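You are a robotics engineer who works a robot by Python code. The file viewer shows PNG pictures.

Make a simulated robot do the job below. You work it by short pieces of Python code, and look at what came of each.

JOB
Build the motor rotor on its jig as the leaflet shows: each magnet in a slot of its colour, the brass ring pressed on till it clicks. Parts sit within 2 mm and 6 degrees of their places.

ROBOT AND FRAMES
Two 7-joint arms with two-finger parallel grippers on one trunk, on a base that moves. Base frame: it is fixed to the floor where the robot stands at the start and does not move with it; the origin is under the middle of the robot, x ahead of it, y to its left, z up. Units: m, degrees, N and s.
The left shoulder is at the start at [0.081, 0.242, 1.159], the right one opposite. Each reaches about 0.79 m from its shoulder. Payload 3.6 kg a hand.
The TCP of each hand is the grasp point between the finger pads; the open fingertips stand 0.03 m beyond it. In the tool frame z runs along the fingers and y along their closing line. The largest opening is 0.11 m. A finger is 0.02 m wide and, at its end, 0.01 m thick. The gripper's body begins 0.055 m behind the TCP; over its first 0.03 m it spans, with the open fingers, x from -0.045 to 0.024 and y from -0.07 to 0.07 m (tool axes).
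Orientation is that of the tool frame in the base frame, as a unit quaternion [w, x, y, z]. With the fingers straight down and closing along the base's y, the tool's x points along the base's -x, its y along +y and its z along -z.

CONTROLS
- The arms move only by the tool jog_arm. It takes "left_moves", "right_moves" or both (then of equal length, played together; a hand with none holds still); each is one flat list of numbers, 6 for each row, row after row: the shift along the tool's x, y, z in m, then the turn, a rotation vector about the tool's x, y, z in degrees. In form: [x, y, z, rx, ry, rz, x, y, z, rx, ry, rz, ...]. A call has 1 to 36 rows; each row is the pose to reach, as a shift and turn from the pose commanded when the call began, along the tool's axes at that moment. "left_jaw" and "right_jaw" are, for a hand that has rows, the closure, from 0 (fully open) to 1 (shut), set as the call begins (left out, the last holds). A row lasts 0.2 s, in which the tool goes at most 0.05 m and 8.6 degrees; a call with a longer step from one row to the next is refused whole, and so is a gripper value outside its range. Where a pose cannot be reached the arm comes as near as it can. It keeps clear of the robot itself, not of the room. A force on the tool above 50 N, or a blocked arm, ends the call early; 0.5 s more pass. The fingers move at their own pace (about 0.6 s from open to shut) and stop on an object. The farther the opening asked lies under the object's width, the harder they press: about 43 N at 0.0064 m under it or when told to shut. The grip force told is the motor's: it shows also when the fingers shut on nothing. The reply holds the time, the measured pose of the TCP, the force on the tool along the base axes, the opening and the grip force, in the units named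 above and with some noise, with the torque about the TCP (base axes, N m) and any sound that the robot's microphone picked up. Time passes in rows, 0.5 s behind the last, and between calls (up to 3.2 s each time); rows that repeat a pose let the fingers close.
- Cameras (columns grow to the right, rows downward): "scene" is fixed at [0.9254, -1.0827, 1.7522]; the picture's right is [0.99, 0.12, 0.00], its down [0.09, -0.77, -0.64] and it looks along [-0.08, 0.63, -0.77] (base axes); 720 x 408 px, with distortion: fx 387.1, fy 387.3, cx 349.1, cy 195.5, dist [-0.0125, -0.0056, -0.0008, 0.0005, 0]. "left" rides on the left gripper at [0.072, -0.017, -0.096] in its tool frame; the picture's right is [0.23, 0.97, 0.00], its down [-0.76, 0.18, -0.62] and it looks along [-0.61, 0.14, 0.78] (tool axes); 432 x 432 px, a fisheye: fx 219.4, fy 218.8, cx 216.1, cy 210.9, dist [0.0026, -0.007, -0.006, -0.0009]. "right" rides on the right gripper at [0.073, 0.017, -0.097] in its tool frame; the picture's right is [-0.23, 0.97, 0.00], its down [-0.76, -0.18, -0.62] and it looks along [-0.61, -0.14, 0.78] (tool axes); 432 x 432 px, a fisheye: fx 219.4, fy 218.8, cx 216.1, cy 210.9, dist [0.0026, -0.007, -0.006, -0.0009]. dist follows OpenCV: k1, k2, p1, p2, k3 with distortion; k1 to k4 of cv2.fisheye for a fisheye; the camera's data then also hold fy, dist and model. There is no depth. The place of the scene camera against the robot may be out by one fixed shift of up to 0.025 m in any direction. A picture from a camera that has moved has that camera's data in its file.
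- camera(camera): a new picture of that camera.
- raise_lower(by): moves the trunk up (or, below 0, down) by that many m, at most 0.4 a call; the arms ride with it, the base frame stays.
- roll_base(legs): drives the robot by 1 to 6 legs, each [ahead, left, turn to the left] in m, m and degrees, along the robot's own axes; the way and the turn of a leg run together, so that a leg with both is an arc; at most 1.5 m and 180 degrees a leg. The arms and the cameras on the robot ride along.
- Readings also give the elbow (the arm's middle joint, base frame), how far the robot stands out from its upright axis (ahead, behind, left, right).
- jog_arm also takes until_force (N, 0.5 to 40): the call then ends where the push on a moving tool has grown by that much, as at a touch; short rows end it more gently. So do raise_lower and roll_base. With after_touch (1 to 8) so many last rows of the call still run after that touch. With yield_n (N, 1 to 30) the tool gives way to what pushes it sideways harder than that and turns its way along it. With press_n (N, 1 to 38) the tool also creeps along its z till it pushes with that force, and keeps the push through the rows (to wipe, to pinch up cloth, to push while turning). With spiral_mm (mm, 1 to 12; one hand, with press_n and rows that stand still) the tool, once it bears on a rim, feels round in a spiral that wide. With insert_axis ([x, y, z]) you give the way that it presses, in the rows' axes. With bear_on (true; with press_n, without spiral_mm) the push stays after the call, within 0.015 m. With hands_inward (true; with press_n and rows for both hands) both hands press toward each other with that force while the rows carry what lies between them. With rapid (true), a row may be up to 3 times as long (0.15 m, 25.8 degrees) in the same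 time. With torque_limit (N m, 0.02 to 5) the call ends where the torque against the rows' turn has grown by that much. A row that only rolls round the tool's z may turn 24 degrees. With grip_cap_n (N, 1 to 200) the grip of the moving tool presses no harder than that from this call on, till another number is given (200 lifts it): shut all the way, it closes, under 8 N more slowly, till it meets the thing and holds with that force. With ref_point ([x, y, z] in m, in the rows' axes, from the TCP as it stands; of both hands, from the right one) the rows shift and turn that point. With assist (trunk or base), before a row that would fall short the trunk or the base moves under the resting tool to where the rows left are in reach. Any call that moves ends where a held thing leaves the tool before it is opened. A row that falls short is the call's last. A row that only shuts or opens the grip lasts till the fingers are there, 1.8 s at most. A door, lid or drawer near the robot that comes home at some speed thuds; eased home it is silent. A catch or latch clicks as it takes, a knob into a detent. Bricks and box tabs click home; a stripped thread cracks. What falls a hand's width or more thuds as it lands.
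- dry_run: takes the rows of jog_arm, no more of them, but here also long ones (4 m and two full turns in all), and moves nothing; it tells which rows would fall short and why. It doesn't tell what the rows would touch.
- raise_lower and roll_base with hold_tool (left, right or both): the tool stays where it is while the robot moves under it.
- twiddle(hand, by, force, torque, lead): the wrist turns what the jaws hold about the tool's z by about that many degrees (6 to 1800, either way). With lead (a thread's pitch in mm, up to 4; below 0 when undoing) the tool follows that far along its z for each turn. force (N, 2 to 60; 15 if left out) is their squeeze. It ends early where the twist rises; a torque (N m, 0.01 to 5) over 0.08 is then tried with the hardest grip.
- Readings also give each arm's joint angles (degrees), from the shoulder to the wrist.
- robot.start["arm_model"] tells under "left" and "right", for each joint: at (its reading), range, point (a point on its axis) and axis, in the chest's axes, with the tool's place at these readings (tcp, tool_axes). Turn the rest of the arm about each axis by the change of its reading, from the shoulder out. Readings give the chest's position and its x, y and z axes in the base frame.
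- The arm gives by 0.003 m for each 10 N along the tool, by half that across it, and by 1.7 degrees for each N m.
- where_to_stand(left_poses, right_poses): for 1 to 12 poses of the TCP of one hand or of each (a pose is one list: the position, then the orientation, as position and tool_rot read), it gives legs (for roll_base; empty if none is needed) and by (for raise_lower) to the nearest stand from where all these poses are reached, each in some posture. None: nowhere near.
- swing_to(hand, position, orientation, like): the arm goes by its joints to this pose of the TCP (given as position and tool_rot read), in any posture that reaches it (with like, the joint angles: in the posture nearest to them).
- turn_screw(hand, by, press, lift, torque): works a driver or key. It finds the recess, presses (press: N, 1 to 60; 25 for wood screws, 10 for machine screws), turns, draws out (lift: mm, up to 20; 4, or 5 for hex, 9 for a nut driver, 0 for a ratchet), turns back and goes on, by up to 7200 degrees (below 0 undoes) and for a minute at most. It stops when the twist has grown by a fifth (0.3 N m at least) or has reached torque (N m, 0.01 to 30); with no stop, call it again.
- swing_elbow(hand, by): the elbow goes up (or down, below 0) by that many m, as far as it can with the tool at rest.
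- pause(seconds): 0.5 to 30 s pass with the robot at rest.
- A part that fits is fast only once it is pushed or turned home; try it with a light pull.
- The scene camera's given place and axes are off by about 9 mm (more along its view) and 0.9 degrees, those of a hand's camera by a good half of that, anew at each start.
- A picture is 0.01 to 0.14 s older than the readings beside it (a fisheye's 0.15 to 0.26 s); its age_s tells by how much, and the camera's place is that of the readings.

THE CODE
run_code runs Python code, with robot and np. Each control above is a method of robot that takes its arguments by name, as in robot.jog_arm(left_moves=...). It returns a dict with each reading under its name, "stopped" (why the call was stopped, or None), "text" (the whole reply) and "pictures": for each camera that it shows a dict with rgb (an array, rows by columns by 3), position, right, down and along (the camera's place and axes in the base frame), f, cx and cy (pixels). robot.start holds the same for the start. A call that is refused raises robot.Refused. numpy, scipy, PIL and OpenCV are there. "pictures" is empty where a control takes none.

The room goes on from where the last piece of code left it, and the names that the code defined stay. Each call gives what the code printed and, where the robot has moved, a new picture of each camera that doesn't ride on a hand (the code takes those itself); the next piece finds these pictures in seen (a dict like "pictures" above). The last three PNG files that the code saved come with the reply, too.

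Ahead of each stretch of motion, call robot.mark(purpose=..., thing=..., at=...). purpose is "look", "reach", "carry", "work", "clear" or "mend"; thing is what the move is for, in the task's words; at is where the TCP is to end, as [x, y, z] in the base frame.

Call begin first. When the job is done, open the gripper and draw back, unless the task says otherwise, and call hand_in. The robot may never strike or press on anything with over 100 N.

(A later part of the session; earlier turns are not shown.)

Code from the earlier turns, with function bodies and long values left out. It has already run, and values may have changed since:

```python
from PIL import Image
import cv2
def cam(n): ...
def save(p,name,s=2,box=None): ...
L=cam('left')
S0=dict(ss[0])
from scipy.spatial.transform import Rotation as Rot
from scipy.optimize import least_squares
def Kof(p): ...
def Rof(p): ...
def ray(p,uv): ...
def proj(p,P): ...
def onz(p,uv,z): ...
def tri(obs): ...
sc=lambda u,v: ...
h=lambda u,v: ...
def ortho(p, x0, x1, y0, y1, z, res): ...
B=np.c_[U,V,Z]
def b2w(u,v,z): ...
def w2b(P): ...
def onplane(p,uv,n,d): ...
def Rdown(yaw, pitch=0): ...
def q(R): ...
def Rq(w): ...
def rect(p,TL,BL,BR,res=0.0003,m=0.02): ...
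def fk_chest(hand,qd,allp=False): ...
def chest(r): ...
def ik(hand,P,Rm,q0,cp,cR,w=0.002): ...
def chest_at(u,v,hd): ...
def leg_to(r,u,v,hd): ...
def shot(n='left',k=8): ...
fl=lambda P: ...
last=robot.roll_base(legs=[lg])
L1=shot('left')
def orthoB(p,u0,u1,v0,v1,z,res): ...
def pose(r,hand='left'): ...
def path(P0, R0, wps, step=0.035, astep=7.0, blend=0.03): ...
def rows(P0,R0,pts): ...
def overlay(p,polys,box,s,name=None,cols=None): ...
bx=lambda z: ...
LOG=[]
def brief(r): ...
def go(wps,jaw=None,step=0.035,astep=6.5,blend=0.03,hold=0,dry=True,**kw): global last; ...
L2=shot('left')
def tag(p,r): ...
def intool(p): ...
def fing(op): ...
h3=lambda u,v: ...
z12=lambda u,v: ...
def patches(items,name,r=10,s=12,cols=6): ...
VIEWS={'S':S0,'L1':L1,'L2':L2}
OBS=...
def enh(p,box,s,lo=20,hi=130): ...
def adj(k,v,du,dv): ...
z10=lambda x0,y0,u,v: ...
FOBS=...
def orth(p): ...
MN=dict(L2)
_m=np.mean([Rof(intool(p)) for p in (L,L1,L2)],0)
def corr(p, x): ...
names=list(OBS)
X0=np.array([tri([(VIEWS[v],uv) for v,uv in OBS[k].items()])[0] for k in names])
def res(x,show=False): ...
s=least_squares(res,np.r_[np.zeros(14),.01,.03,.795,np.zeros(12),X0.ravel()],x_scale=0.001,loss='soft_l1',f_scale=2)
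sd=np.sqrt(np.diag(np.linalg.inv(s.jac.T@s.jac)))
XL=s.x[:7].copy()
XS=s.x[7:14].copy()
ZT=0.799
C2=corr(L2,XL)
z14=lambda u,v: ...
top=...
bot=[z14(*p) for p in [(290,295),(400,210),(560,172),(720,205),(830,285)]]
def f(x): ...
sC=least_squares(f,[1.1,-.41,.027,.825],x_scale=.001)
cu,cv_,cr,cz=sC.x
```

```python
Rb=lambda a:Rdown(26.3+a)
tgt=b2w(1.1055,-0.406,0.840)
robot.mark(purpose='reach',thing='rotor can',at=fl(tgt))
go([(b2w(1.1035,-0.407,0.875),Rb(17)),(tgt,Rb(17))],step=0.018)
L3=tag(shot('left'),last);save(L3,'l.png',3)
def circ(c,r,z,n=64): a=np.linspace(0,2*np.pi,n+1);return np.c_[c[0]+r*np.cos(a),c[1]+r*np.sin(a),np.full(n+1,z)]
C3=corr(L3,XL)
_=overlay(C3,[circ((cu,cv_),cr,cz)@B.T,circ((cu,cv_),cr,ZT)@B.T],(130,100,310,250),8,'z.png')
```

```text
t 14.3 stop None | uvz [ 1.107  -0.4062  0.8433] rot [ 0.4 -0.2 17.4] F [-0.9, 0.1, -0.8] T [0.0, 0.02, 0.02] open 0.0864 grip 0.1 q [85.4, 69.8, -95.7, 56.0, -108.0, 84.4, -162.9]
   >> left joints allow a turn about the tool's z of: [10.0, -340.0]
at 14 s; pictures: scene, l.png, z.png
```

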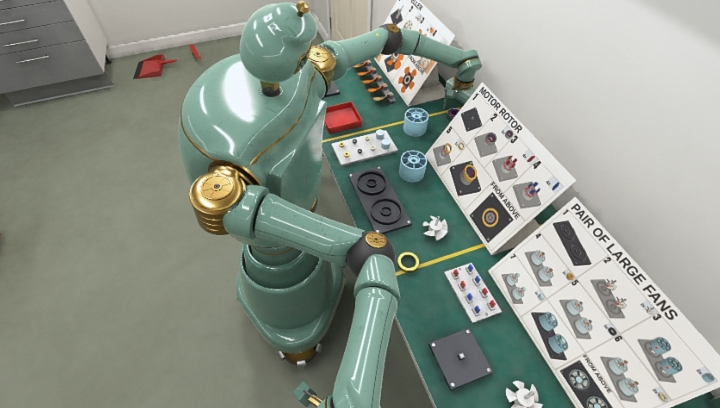

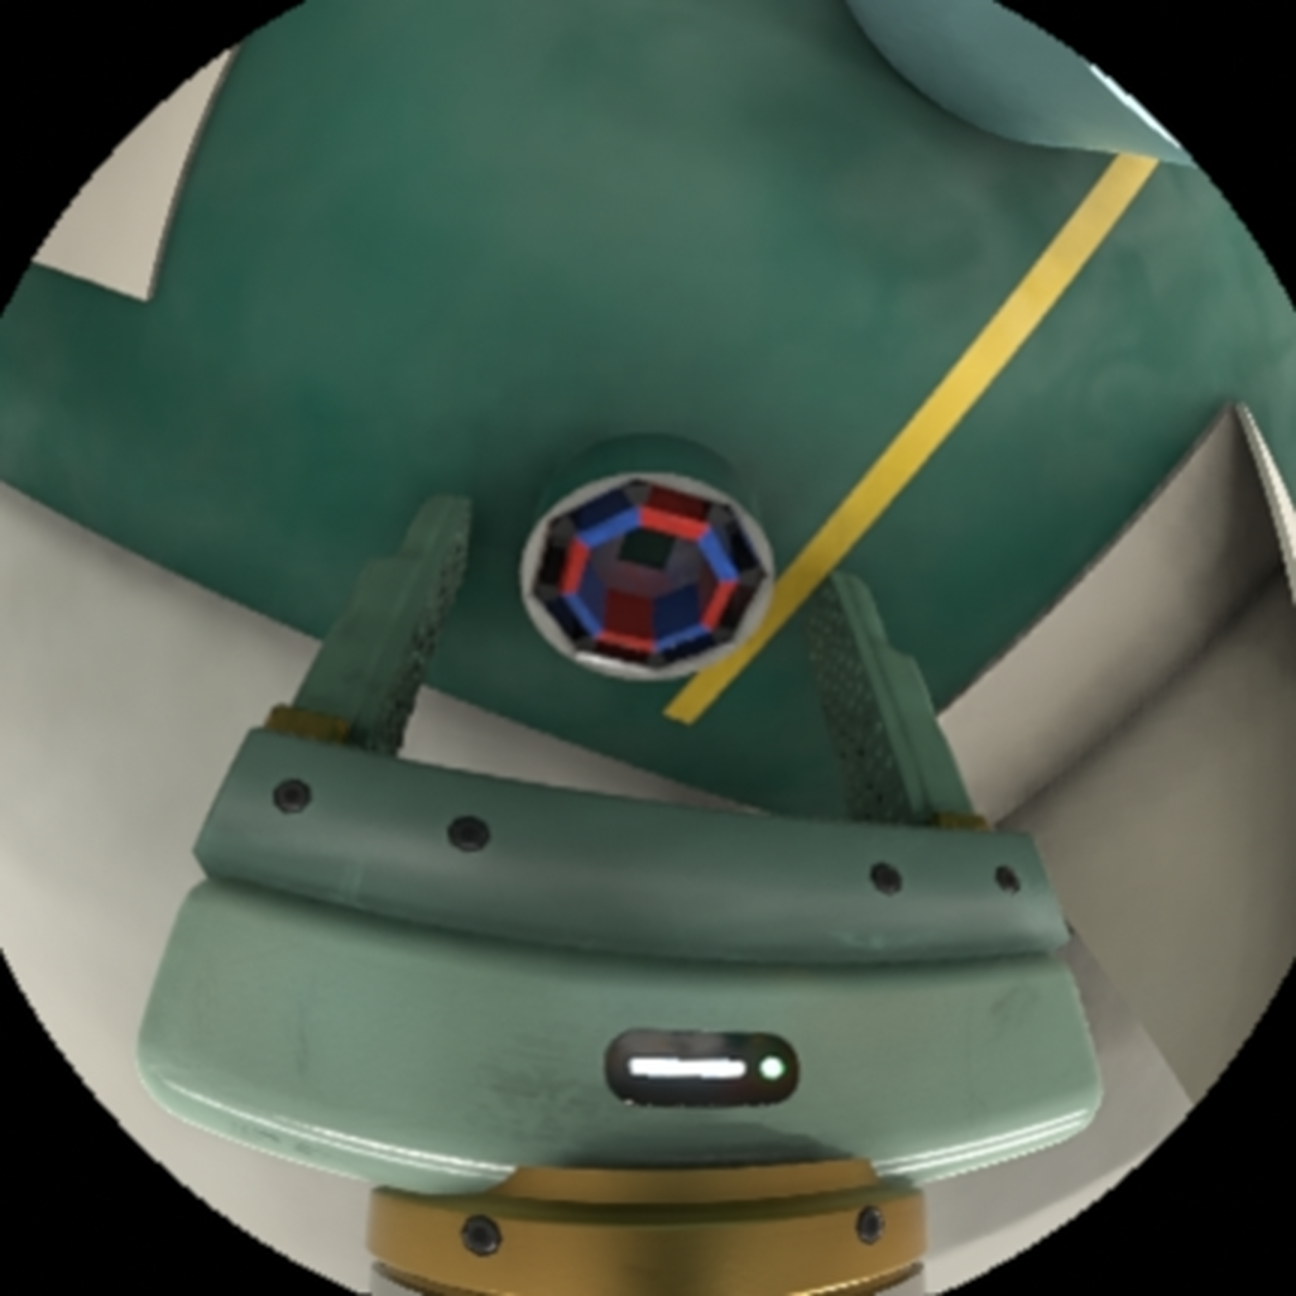

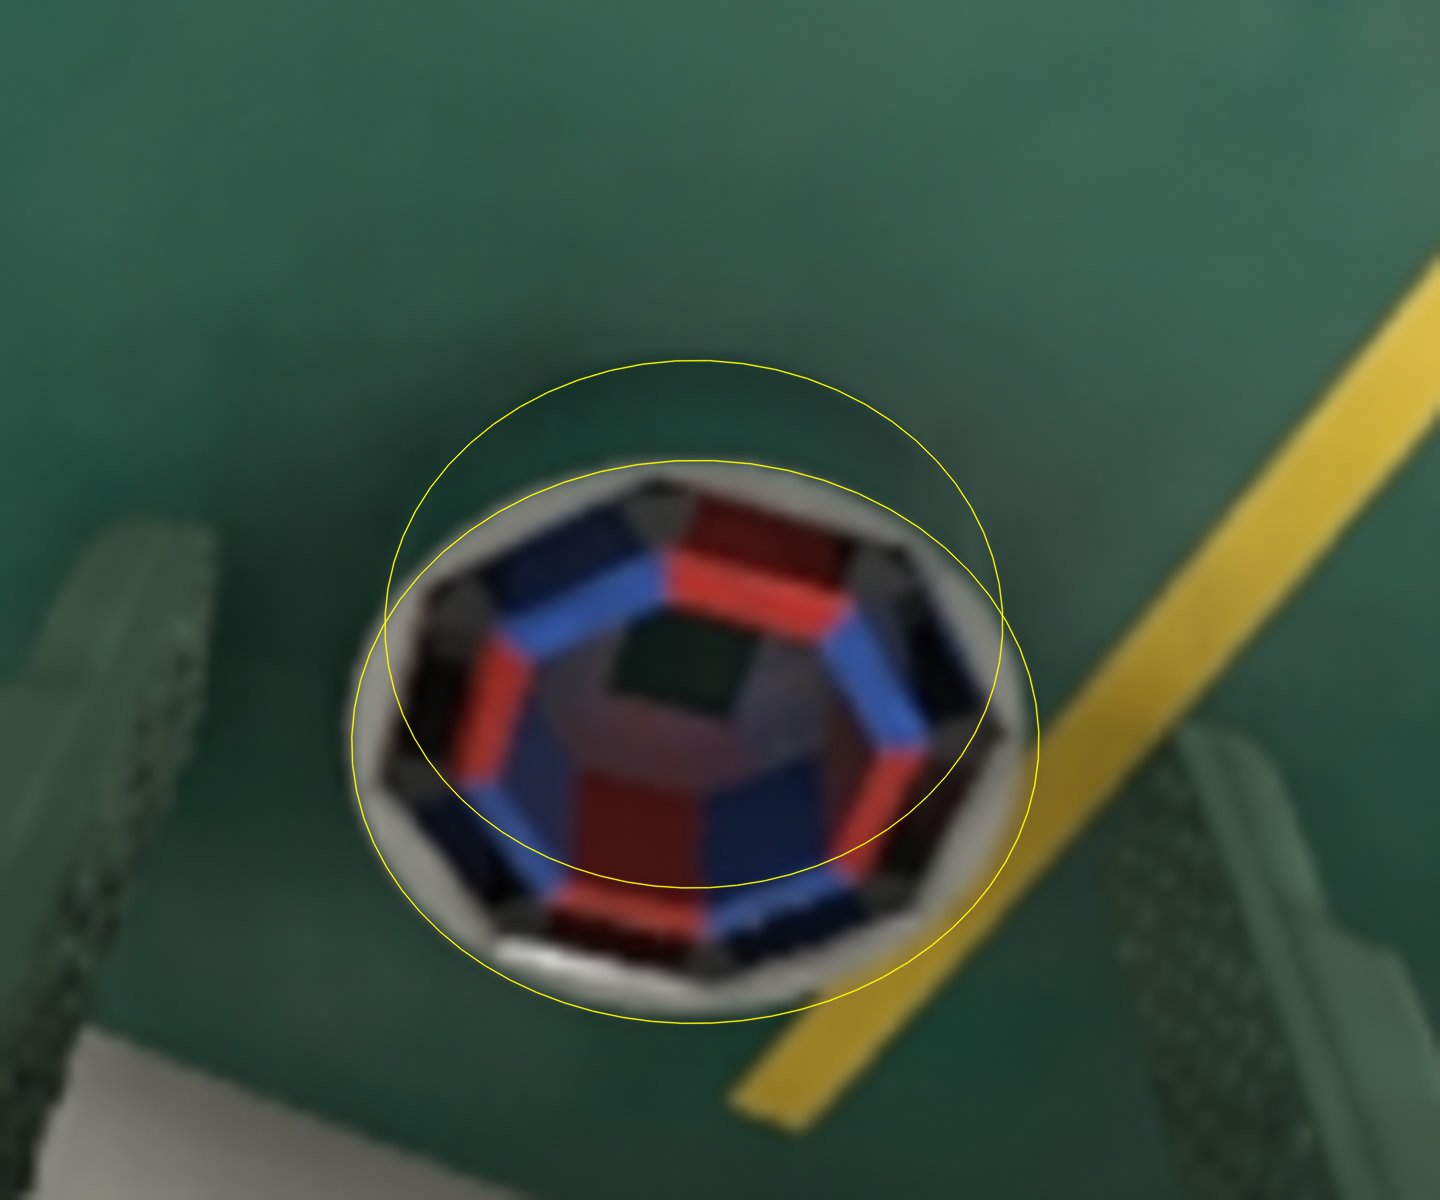

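```python
RM=orth(MN)
def cpose(p):
    Rr=Rot.from_matrix(orth(p)@RM.T);return np.array(p['position'])-Rr.apply(MN['position']),Rr
def eul(Rr): return (Rr*Rdown(26.3).inv()).as_euler('xyz',degrees=True).round(2)
for p in (L1,L2,L3):
    P,Rr=cpose(p);print('cam',w2b(P),eul(Rr),' read',w2b(p['tcp']),eul(p['R']))
for (w,r),a,b in zip(LOG,(L1,L2),(L2,L3)):
    print('cmd',w2b(w[0]-a['tcp']),'cam',w2b(cpose(b)[0]-cpose(a)[0]),'read',w2b(b['tcp']-a['tcp']))
    c_,cR_=chest(r);print('  fk',w2b(c_+cR_@fk_chest('left',r['left_joint angles'])[0]),r['chest position'],r['robot x, y, heading'],r['right_position'])
for n,a,b in [('lineend',OBS['lineend']['L2'],(130+763/8-.5,100+1120/8-.5)),('mfoot',h3(292,375),h3(149,302)),('pBR',OBS['pBR']['L2'],h3(1238,402)),('can',OBS['can']['L2'],(130+689/8-.5,100+735/8-.5))]:
    X,e=tri([(C2,a),(C3,b)]);print(n,w2b(X),e)
```

```text
cam [ 0.699  -0.6336  1.077 ] [ -0.1    0.17 -38.59]  read [ 0.6986 -0.6328  1.0787] [ -0.16   0.04 -38.59]
cam [ 1.0688 -0.4263  0.9139] [-0.04  0.15 16.47]  read [ 1.0686 -0.4263  0.9139] [-0.02  0.23 16.41]
cam [ 1.1068 -0.4062  0.8411] [ 0.29 -0.2  17.38]  read [ 1.107  -0.4062  0.8433] [ 0.36 -0.2  17.39]
cmd [ 0.3714  0.2048 -0.1637] cam [ 0.3698  0.2073 -0.163 ] read [ 0.37    0.2065 -0.1648]
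  fk [ 1.0671 -0.4258  0.9162] [0.6402, -0.3951, 1.1632] [0.5767, -0.3817, -12.3] [0.9095, -0.9816, 0.9992]
cmd [ 0.0369  0.0203 -0.0739] cam [ 0.038   0.0201 -0.0728] read [ 0.0384  0.0201 -0.0706]
  fk [ 1.1057 -0.4042  0.8443] [0.6405, -0.3951, 1.1632] [0.5767, -0.3817, -12.3] [0.9097, -0.9816, 0.999]
lineend [ 1.1717 -0.3561  0.7846] [0.0002, 0.0002]
mfoot [ 1.1048 -0.5539  0.7978] [0.0004, 0.0004]
pBR [ 0.9655 -0.2793  0.7948] [0.0001, 0.0001]
can [ 1.1309 -0.3919  0.7744] [0.0003, 0.0003]
at 14 s; pictures: none, as the robot has not moved
```

```python
def now():
    return cpose(cam('left'))
def go(wps,jaw=None,step=0.035,astep=6.5,blend=0.03,hold=0,dry=True,frm=None,**kw):
    global last
    P0,R0=frm or now()
    pts=path(P0,R0,wps,step,astep,blend);pts+=[pts[-1]]*hold
    rw=rows(P0,R0,pts)
    if dry:
        t=robot.dry_run(left_moves=rw)['text']
        if 'every row' not in t: raise Exception(t)
    if jaw is not None: kw['left_jaw']=jaw
    last=robot.jog_arm(left_moves=rw,**kw);brief(last)
    P,Rr=now();LOG.append((wps[-1],last,(P,Rr)));print('   settled',w2b(P),eul(Rr),'err mm',w2b(P-wps[-1][0])*1000);return last
def grip(j,n=1,**kw):
    global last
    last=robot.jog_arm(left_moves=[0.]*6*n,left_jaw=j,**kw);brief(last);return last
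def look(k=8):
    p=shot('left',k);p['tcp'],p['R']=cpose(p);p['open']=last['left_opening'];p['read']=pose(last);return p
tgt=b2w(1.1075,-0.4055,0.8345)
robot.mark(purpose='reach',thing='rotor can',at=fl(tgt))
go([(tgt,Rb(17))],step=0.01)
L4=look()
grip(1.0,grip_cap_n=30)
L5=look();save(L5,'z.png',8,(130,110,310,260))
```

```text
t 15.0 stop None | uvz [ 1.1077 -0.4043  0.8349] rot [-0.2  0.1 16.9] F [0.0, -0.3, 0.0] T [0.0, -0.02, -0.01] open 0.0864 grip 0.2 q [84.2, 69.1, -95.4, 54.5, -106.6, 83.5, -164.2]
   >> left joints allow a turn about the tool's z of: [0.0, -340.0]
   settled [ 1.1078 -0.4047  0.834 ] [-0.12  0.01 16.85] err mm [ 0.2542  0.7758 -0.5138]
t 16.6 stop None | uvz [ 1.1078 -0.404   0.8353] rot [-0.2  0.2 16.9] F [-1.0, -0.3, -0.2] T [-0.01, -0.03, -0.01] open 0.0575 grip 25.4 q [84.3, 69.0, -95.4, 54.3, -106.6, 83.8, -164.5]
   >> left joints allow a turn about the tool's z of: [0.0, -340.0]
at 17 s; pictures: scene, z.png
```

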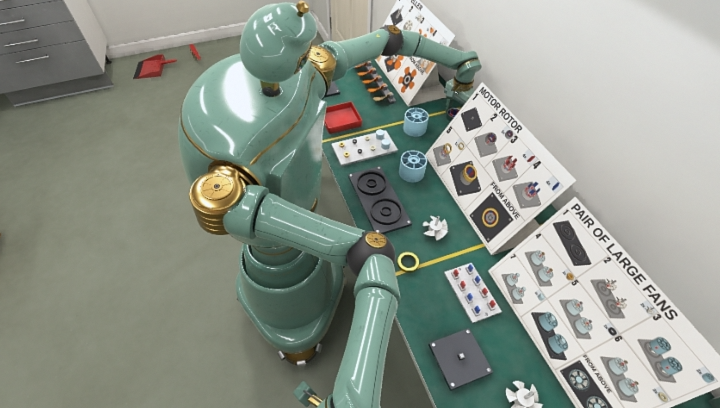

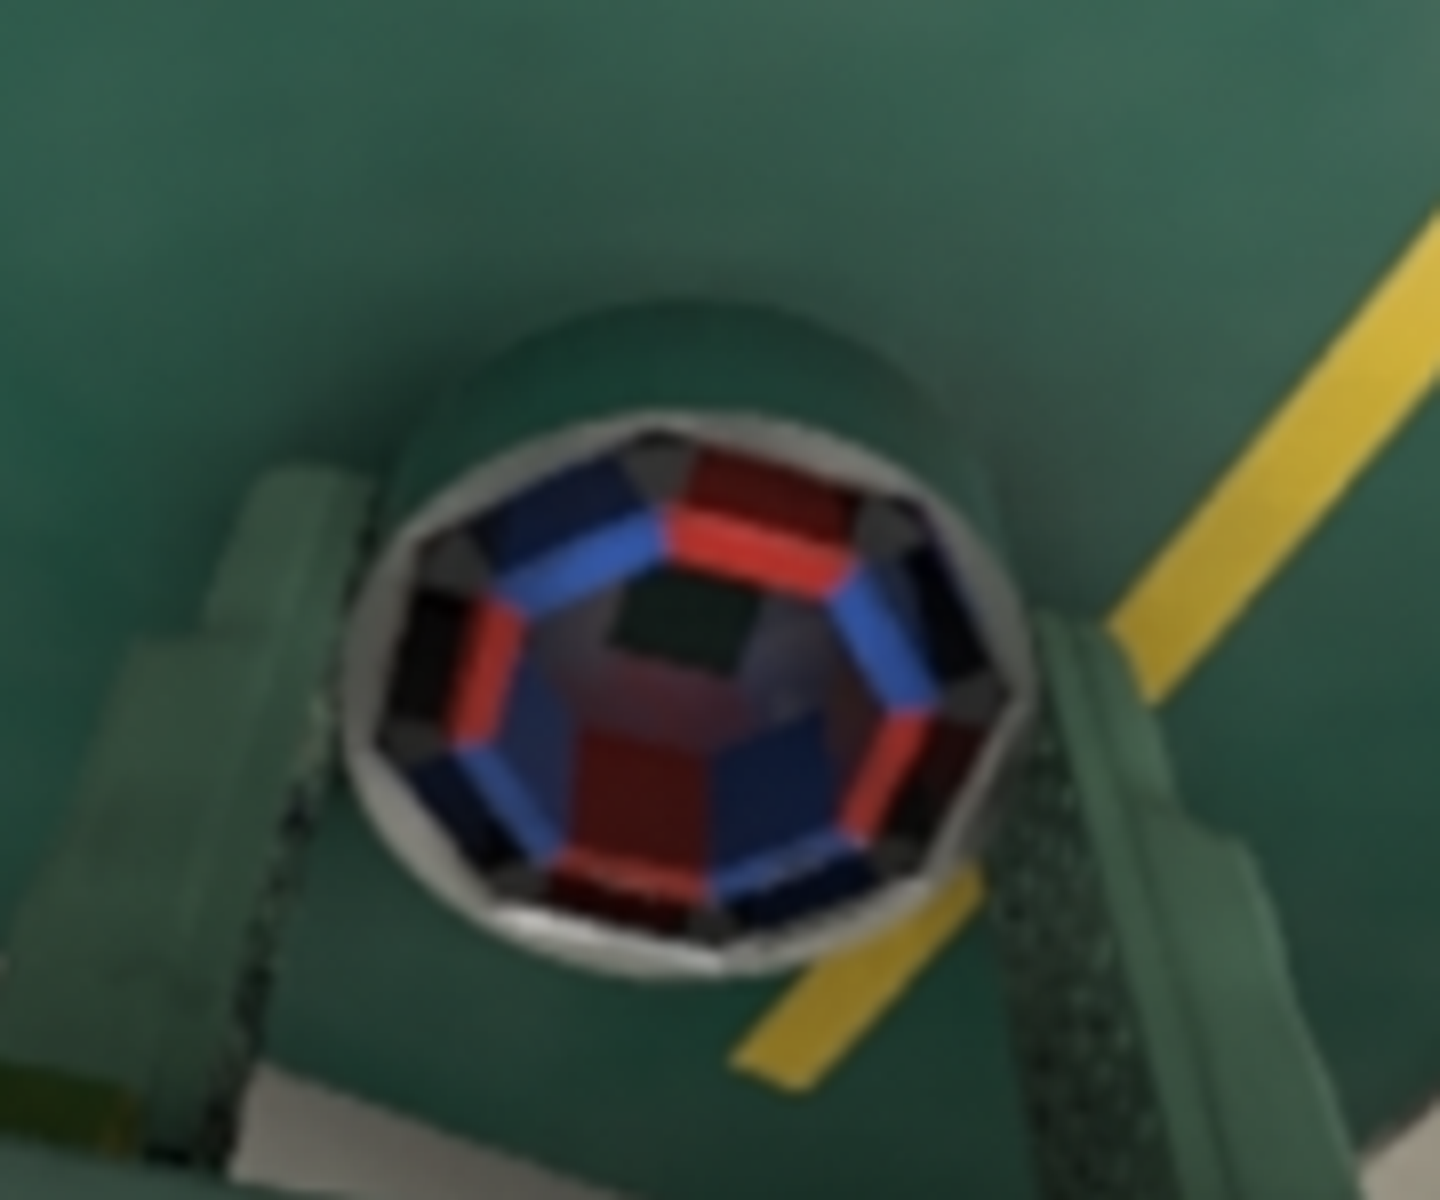

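```python
robot.mark(purpose='carry',thing='rotor can',at=fl(b2w(0.685,-1.192,0.846)))
go([(b2w(1.095,-0.408,0.965),Rb(17)),(b2w(0.87,-0.47,0.975),Rb(8)),(b2w(0.665,-0.85,0.95),Rb(-33.6))],step=0.036,blend=0.07)
L6=look();save(L6,'l.png',2)
print(leg_to(last,0.27,-1.15,21.3),last['stands out'])
```

```text
t 20.1 stop stopped in row 10 (left hand): the held thing left the tool; the commanded pose is now the measured one | uvz [ 0.9919 -0.4344  0.969 ] rot [-0.1 -0.  13.1] F [-0.5, 0.3, 0.4] T [-0.02, -0.01, 0.0] open 0.0002 grip 18.3 q [102.2, 90.3, -92.2, 100.9, -125.3, 109.6, -153.2]
   >> left joints allow a turn about the tool's z of: [10.0, -320.0]
   >> heard: thud
   >> stopped in row 10 (left hand): the held thing left the tool; the commanded pose is now the measured one
   settled [ 0.9936 -0.4335  0.9685] [ 0.01 -0.1  12.97] err mm [328.6136 416.5316  18.5098]
[0.13471182679706656, -0.5495596480500726, 33.6] [0.507, 0.282, 0.62, 0.586]
at 20 s; pictures: scene, l.png
```

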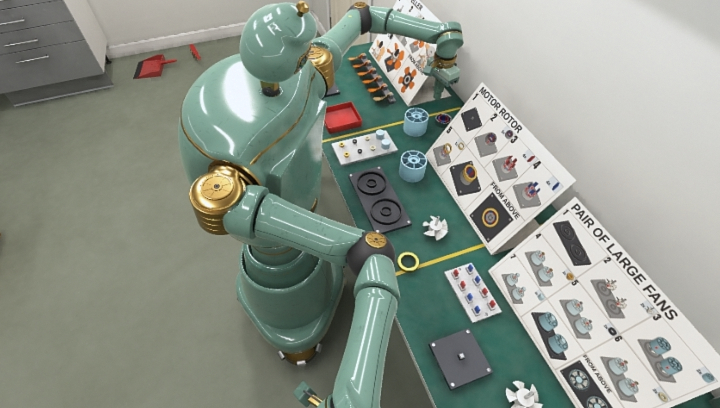

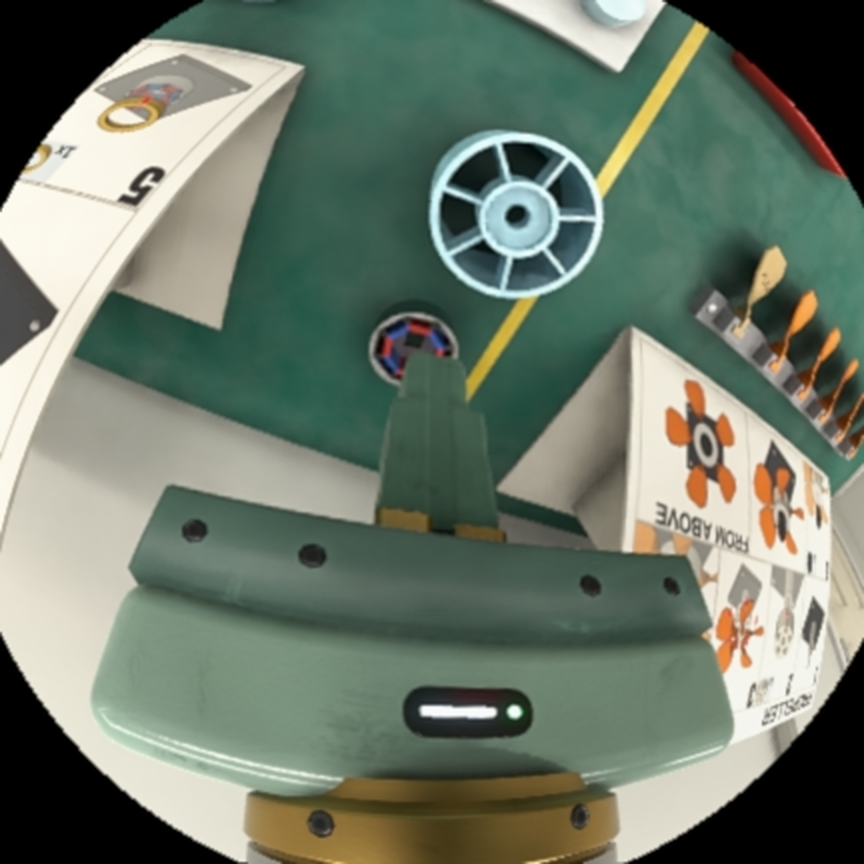

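```python
z8=lambda u,v:(130+(u+.5)/8-.5,110+(v+.5)/8-.5)
top5=[z8(*p) for p in [(343,690),(365,600),(420,530),(520,450),(660,410),(780,420),(920,490),(1005,590),(1033,690),(930,895),(800,962),(680,982),(560,958),(450,895),(375,800)]]
MC=corr(MN,XL)
for D in (0.0575,0.059,0.061):
    def f(x):
        a=onz(MC,top5,x[2]);return (np.hypot(*(a[:,:2]-x[:2]).T)-D/2)*1000
    s5=least_squares(f,[0,0,.02],x_scale=.001);print(D,s5.x,s5.fun.std())
C6=corr(L6,XL);C4=corr(L4,XL)
PX=dict(zip(names,s.x[29:].reshape(-1,3)));PX['mfoot']=b2w(1.1048,-0.5539,0.7978);PX['mBL']=b2w(0.912,-0.556,0.80)
it=[]
for k in ('lineend','pBR','foot','mfoot','rscrew','fan','mBL'):
    for n,c in (('L1',corr(L1,XL)),('L2',C2),('L3',C3),('L4',C4),('L6',C6)):
        it.append((k+' '+n,c,proj(c,PX[k])[0]))
patches(it,'z.png',r=9,s=11,cols=5);GU={a:c for a,b,c in it}
save(L6,'z2.png',12,(170,140,260,230))
Image.fromarray(np.hstack([enh(L5,(145,160,195,220),10,20,110),enh(L5,(245,175,295,235),10,20,110),enh(L6,(195,165,245,225),10,20,160)])).save('z3.png')
```

```text
0.0575 [-0.0011  0.0005  0.0168] 0.3632755917467004
0.059 [-0.0032  0.001   0.0198] 0.3727523462817988
0.061 [-0.0061  0.0017  0.0238] 0.3853880189988437
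at 20 s; pictures: z.png, z2.png, z3.png
```

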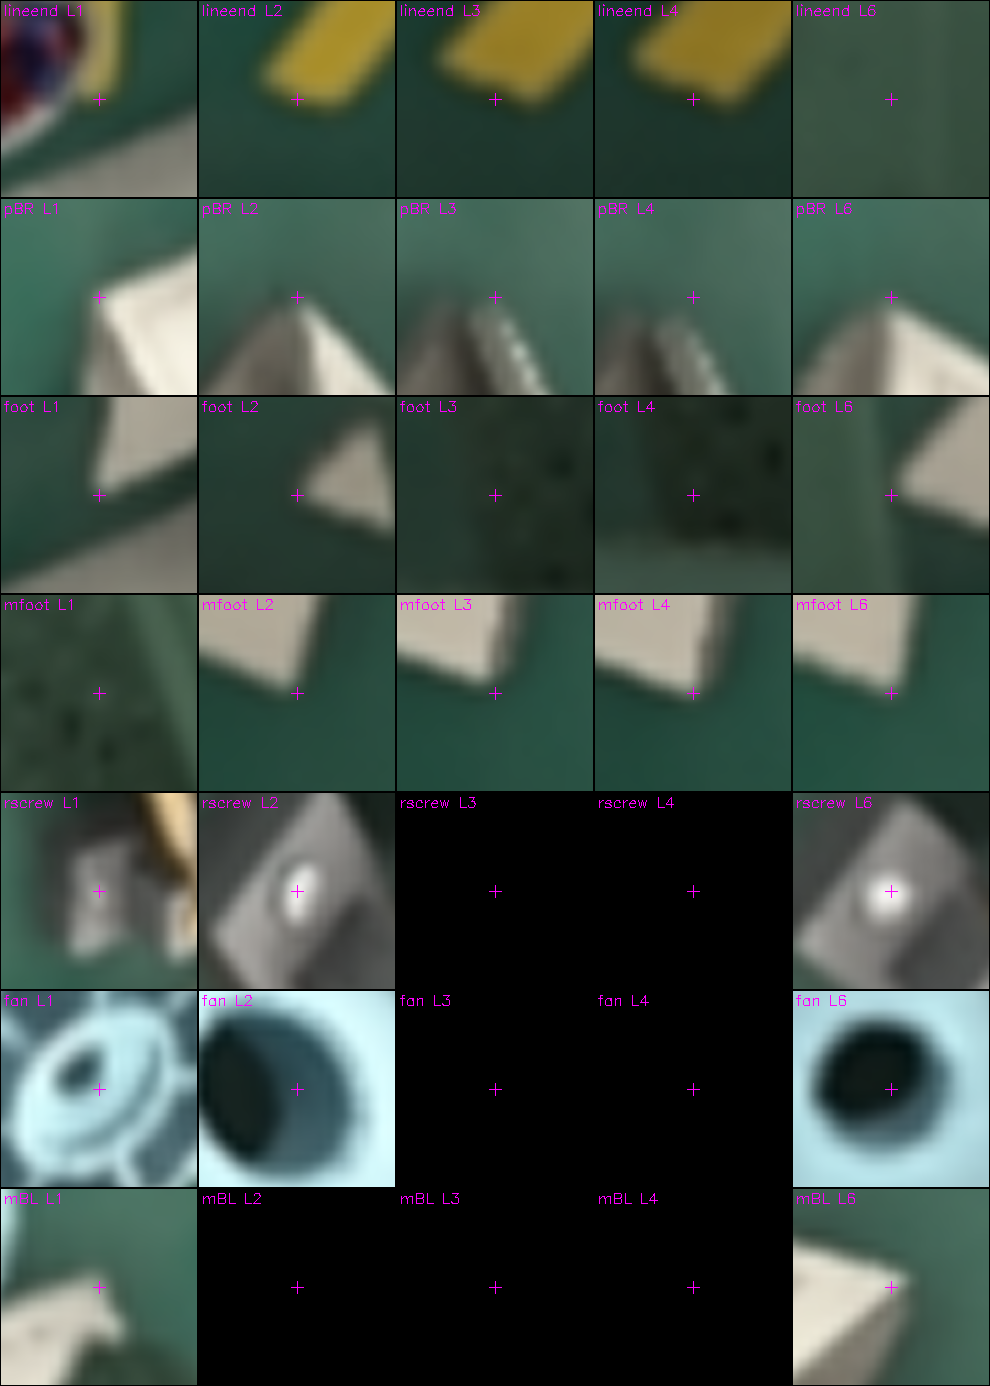

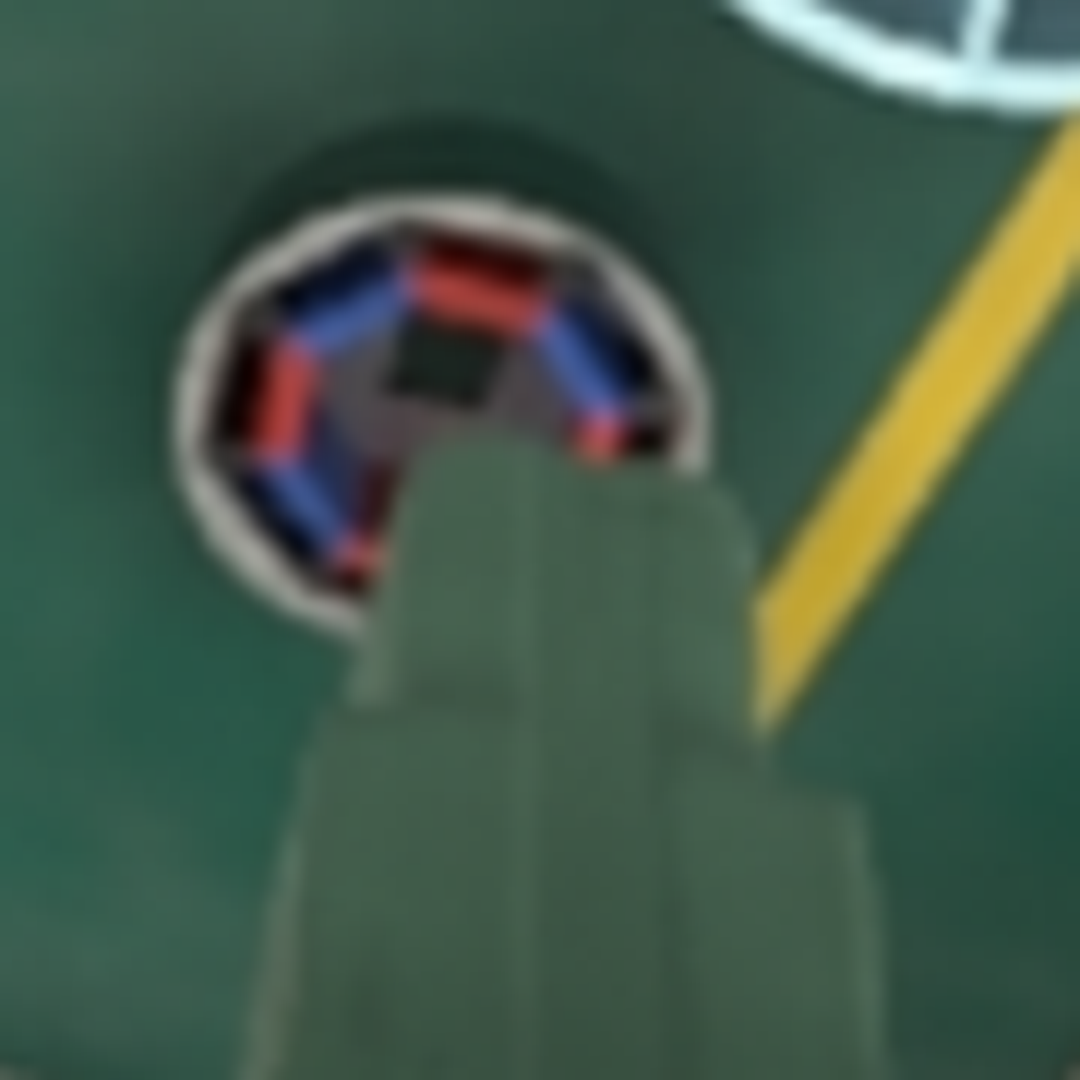

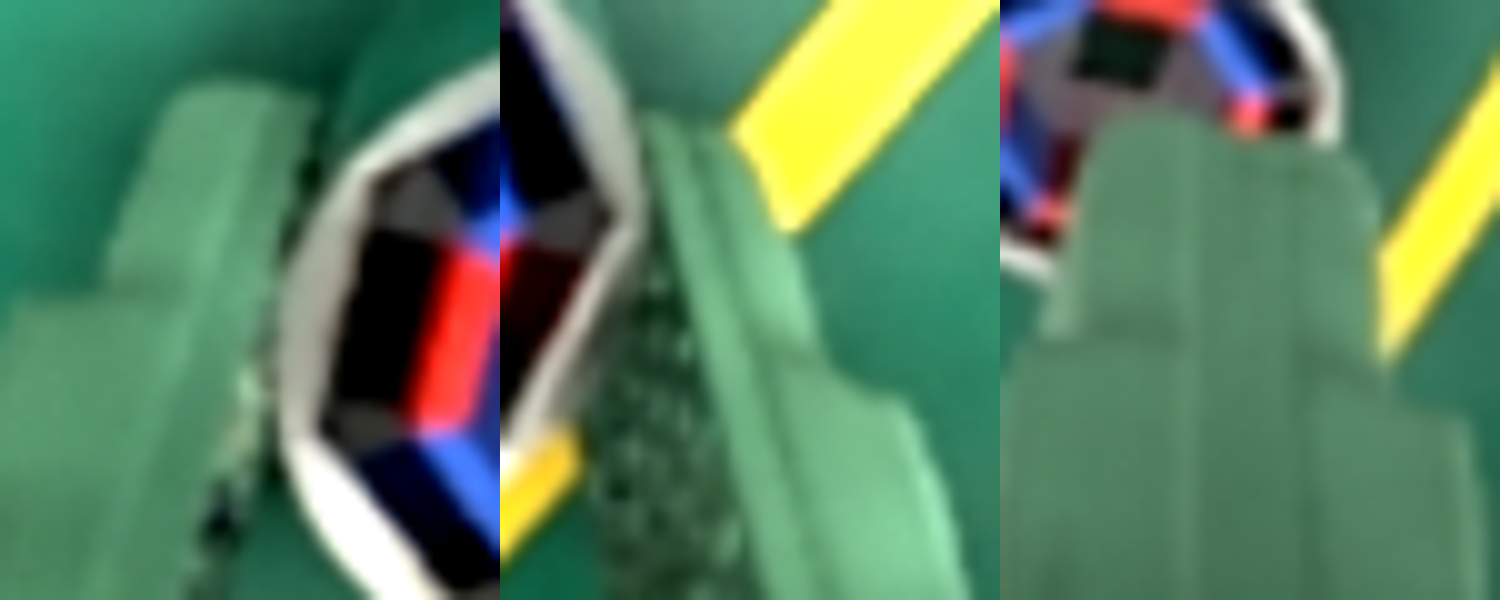

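```python
VIEWS.update({'L3':L3,'L4':L4,'L6':L6})
def pk(k,v,du,dv,s=11): OBS.setdefault(k,{})[v]=tuple(GU[k+' '+v]+np.array([du,dv])/s)
pk('lineend','L3',-9,-12);pk('lineend','L4',-10,-12);pk('lineend','L2',2,1);pk('pBR','L6',-2,0);pk('pBR','L3',2,5);pk('pBR','L2',8,0)
pk('foot','L6',5,-2);pk('foot','L2',4,2);pk('mfoot','L2',-3,1);pk('mfoot','L3',-2,-5);pk('mfoot','L4',4,4);pk('mfoot','L6',8,2);pk('rscrew','L6',-3,3)
OBS['can']['L3']=(130+689/8-.5,100+735/8-.5);OBS['fan']['L6']=h(519,217)
FOBS+=[(0.0575,-1,1,z10(145,160,322,100),.6),(0.0575,1,1,z10(245,175,140,108),.6),(0.0,1,1,z10(195,165,222,132),1.0)]
HV=['L1','L2','L3','L4','L6'];names=list(OBS)
X0=np.array([PX[k] for k in names])
def res(x,show=False):
    n=17+6*len(HV)
    xl,xs,fw,fz,zt=x[:7],x[7:14],x[14],x[15],x[16];pv=x[17:n].reshape(-1,6);X=x[n:].reshape(-1,3)
    cs={v:corr(corr(VIEWS[v],d),xl) for v,d in zip(HV,pv)};cs['S']=corr(S0,xs)
    r=[xl[:3]/.005,xl[3:6]/.008,[xl[6]/.005],xs[:3]/.012,xs[3:6]/.012,[xs[6]/.005],[(fw-.01)/.001,(fz-.03)/.001],(pv/np.r_[[.0004]*3,[.001]*3]).ravel()]
    for k,P in zip(names,X):
        for v,uv in OBS[k].items():
            e=(proj(cs[v],P)[0]-uv);r.append(e/(.8 if k in('pBR','fan','can') else .4))
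            if show and np.abs(e).max()>.5: print(k,v,e)
        if k in('lineend','line','line2'): r.append([(P[2]-zt)/.0005])
        if k in('foot','pBR','mfoot'): r.append([(P[2]-zt-.002)/.001])
    m=corr(MN,xl)
    for op,s,sx,uv,sg in FOBS:
        e=proj(m,[sx*fw,s*op/2,fz])[0]-uv;r.append(e/sg)
        if show: print('f',e)
    return np.concatenate(r)
s=least_squares(res,np.r_[XL,XS,.01,.03,.797,np.zeros(30),X0.ravel()],x_scale=0.001,loss='soft_l1',f_scale=2)
res(s.x,True);sd=np.sqrt(np.diag(np.linalg.inv(s.jac.T@s.jac)))
print(s.cost);print(s.x[:7],sd[:7]);print(s.x[14:17],sd[14:17]);print(s.x[17:47].reshape(-1,6))
for k,P,d in zip(names,s.x[47:].reshape(-1,3),sd[47:].reshape(-1,3)):
    if k in ('can','fan','peg','ring'): print(k,w2b(P),d)
XL=s.x[:7].copy();XS=s.x[7:14].copy();MC=corr(MN,XL);print(MC['position']);ZT=s.x[16];COVL=np.linalg.inv(s.jac.T@s.jac)[:7,:7]
C6=corr(L6,XL)
zz=lambda u,v:(170+(u+.5)/12-.5,140+(v+.5)/12-.5)
top6=[zz(*p) for p in [(345,632),(230,565),(175,430),(215,305),(330,215),(450,193),(580,230),(675,310),(712,430)]];bot6=[zz(*p) for p in [(270,195),(350,138),(450,117),(560,140),(640,205)]]
def f(x):
    a=w2b(onz(C6,top6,x[3]));b=w2b(onz(C6,bot6,ZT))
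    return np.r_[np.hypot(*(a[:,:2]-x[:2]).T)-x[2],np.hypot(*(b[:,:2]-x[:2]).T)-x[2]]*1000
sC=least_squares(f,[1.05,-.41,.027,.825],x_scale=.001);print(sC.x,sC.fun)
for D in (0.0575,0.059):
    def f(x):
        a=onz(MC,top5,x[2]);return (np.hypot(*(a[:,:2]-x[:2]).T)-D/2)*1000
    s5=least_squares(f,[0,0,.02],x_scale=.001);print(D,s5.x,s5.fun.std())
```

```text
can L2 [ 0.1246 -0.6288]
can S [0.732  0.3329]
pBR S [-1.1237 -0.5459]
pBR L6 [0.5815 0.0809]
pBR L3 [-0.7964 -0.4691]
f [ 0.1445 -0.3103]
f [-0.5491  1.0512]
f [0.0982 0.2223]
f [ 0.2718 -0.1699]
f [-0.2192  0.081 ]
f [-0.6542  0.8162]
f [-0.3217 -0.1094]
f [0.0954 0.3198]
f [ 0.2651 -0.1264]
f [-0.8213  0.3234]
f [ 1.6608 -0.3945]
20.691676524267887
[ 0.0005 -0.0059 -0.0087 -0.0087  0.0026  0.0005 -0.0081] [0.0005 0.0008 0.0011 0.0031 0.0028 0.0022 0.0036]
[0.0092 0.0301 0.7969] [0.0002 0.001  0.0017]
[[ 0.0001  0.0001 -0.0001 -0.0002  0.0005  0.0001]
 [-0.0001 -0.0003  0.0004  0.0002 -0.0003  0.    ]
 [ 0.      0.0001  0.0002 -0.0002  0.     -0.0003]
 [ 0.     -0.     -0.0003  0.0001 -0.0001  0.    ]
 [-0.      0.     -0.0002  0.0001 -0.0001 -0.    ]]
can [ 1.1045 -0.4072  0.8197] [0.0017 0.0025 0.0044]
fan [ 0.9379 -0.4145  0.8606] [0.0007 0.0007 0.0019]
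ring [ 0.677  -0.9188  0.8077] [0.0018 0.0023 0.0023]
peg [ 0.6836 -1.1937  0.8209] [0.0027 0.0035 0.003 ]
[ 0.0818 -0.019  -0.0993]
[ 1.0524 -0.418   0.0295  0.8168] [-0.5523  0.6062  0.3679 -0.0634 -0.0406  0.1276 -0.19    0.1534  0.1204 -0.8453 -0.0408  0.432   0.4459 -0.5209]
0.0575 [-0.0011  0.0006  0.0169] 0.3544158101744106
0.059 [-0.0033  0.0011  0.0199] 0.3636614399735231
at 20 s; pictures: none, as the robot has not moved
```

```python
tgt=b2w(1.0535,-0.4177,0.831)
robot.mark(purpose='mend',thing='rotor can',at=fl(tgt))
go([(b2w(1.0525,-0.418,0.895),Rb(17)),(tgt,Rb(17))],jaw=0.22,step=0.022,blend=0.035,grip_cap_n=200)
L7=look();save(L7,'z.png',8,(130,110,310,260))
C7=corr(L7,XL);cu,cv_,cr,cz=sC.x
_=overlay(C7,[circ((cu,cv_),cr,cz)@B.T,circ((cu,cv_),cr,ZT)@B.T],(130,110,310,260),8,'z.png')
```

```text
t 22.5 stop None | uvz [ 1.0533 -0.4165  0.8321] rot [-0.3 -0.1 17.2] F [-0.2, -0.3, 0.0] T [-0.01, -0.01, 0.04] open 0.0858 grip 0.1 q [84.5, 78.3, -97.2, 76.3, -110.2, 79.9, -149.3]
   >> left joints allow a turn about the tool's z of: [20.0, -320.0]
   settled [ 1.0536 -0.4188  0.8313] [-0.29 -0.13 17.13] err mm [ 0.1229 -1.0924  0.291 ]
at 23 s; pictures: scene, z.png
```

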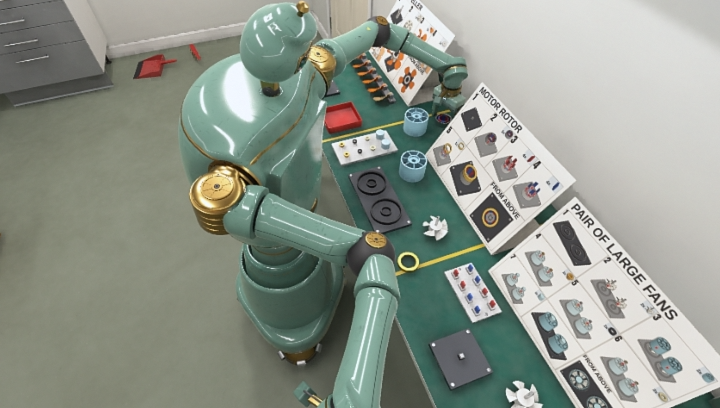

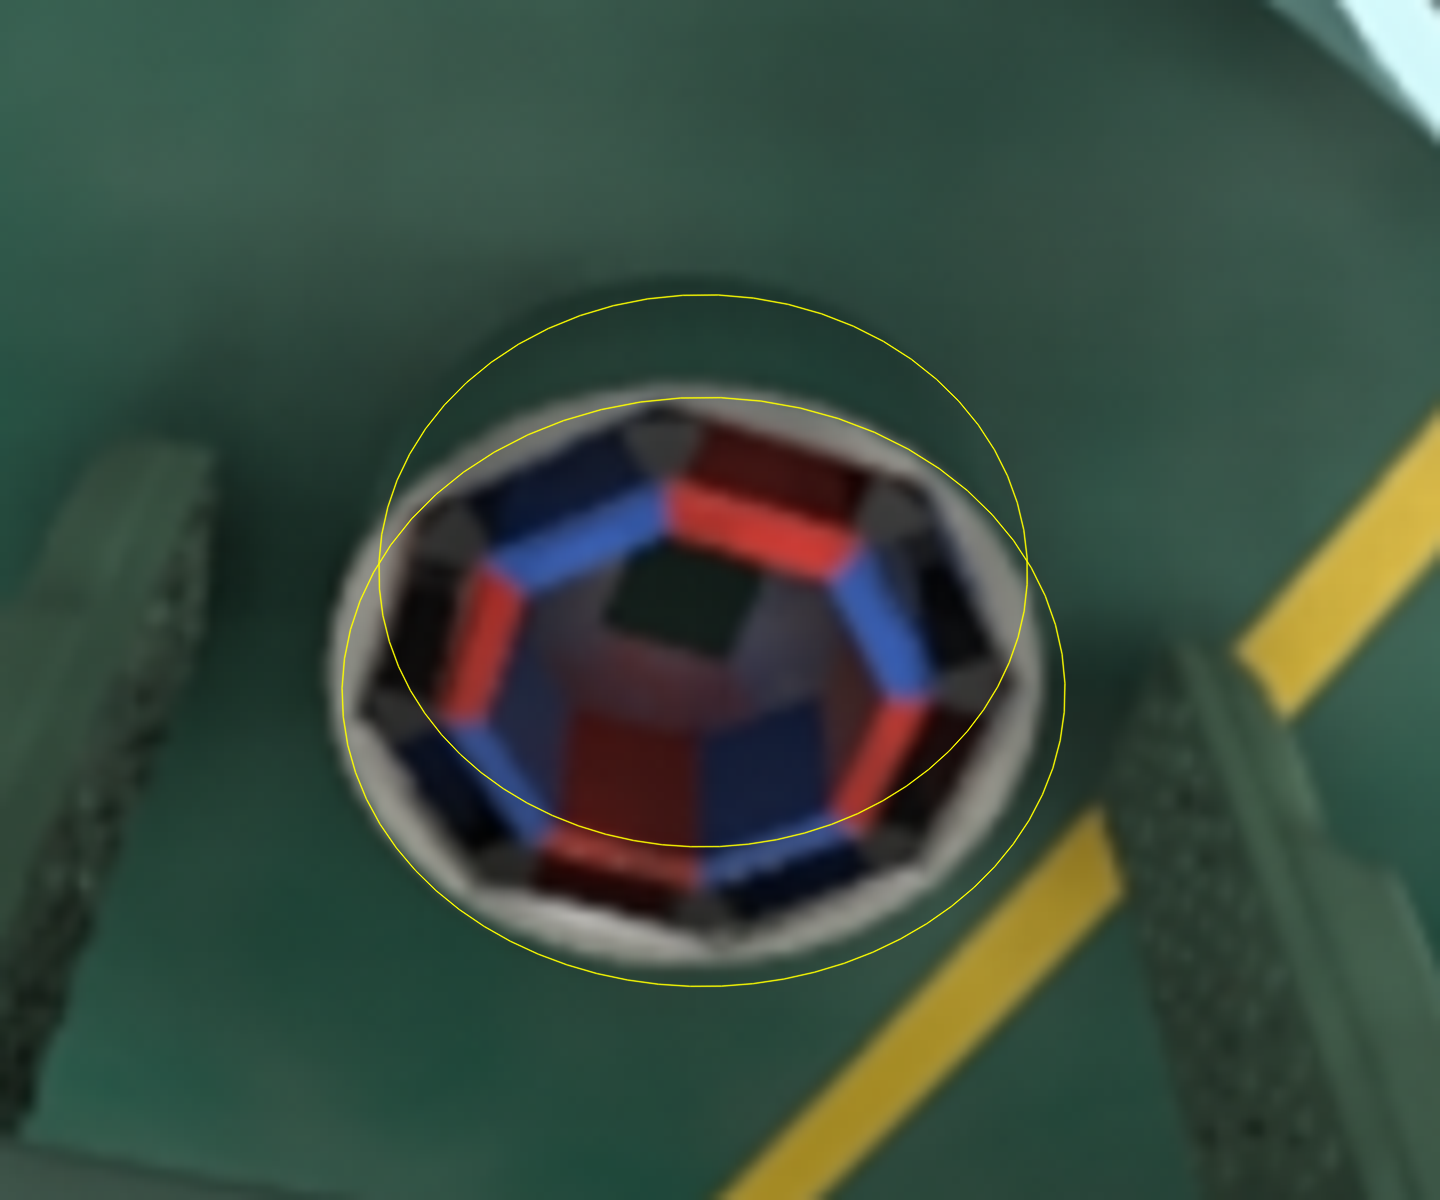

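```python
grip(1.0)
L8=look()
robot.mark(purpose='carry',thing='rotor can',at=fl(b2w(0.684,-1.193,0.843)))
go([(b2w(1.0535,-0.4177,0.875),Rb(17))],step=0.015)
L9=look()
Image.fromarray(np.hstack([overlay(p,[],(150,130,290,250),6) for p in (L8,L9)])).save('z.png')
```

```text
t 23.5 stop None | uvz [ 1.0532 -0.4161  0.8324] rot [-0.2 -0.  17.2] F [0.0, 0.0, -0.1] T [0.01, -0.01, -0.03] open 0.0575 grip 42.9 q [84.6, 78.3, -97.1, 76.3, -110.2, 80.0, -149.4]
   >> left joints allow a turn about the tool's z of: [20.0, -320.0]
t 24.7 stop None | uvz [ 1.0529 -0.4157  0.8752] rot [ 0.2  0.  17.1] F [-0.4, 0.4, -1.5] T [-0.02, -0.01, 0.03] open 0.0575 grip 43.0 q [89.5, 81.1, -95.3, 80.1, -115.2, 88.7, -151.4]
   >> left joints allow a turn about the tool's z of: [20.0, -320.0]
   settled [ 1.0527 -0.4155  0.8734] [ 0.24 -0.   17.05] err mm [-0.7941  2.1919 -1.5928]
at 25 s; pictures: scene, z.png
```

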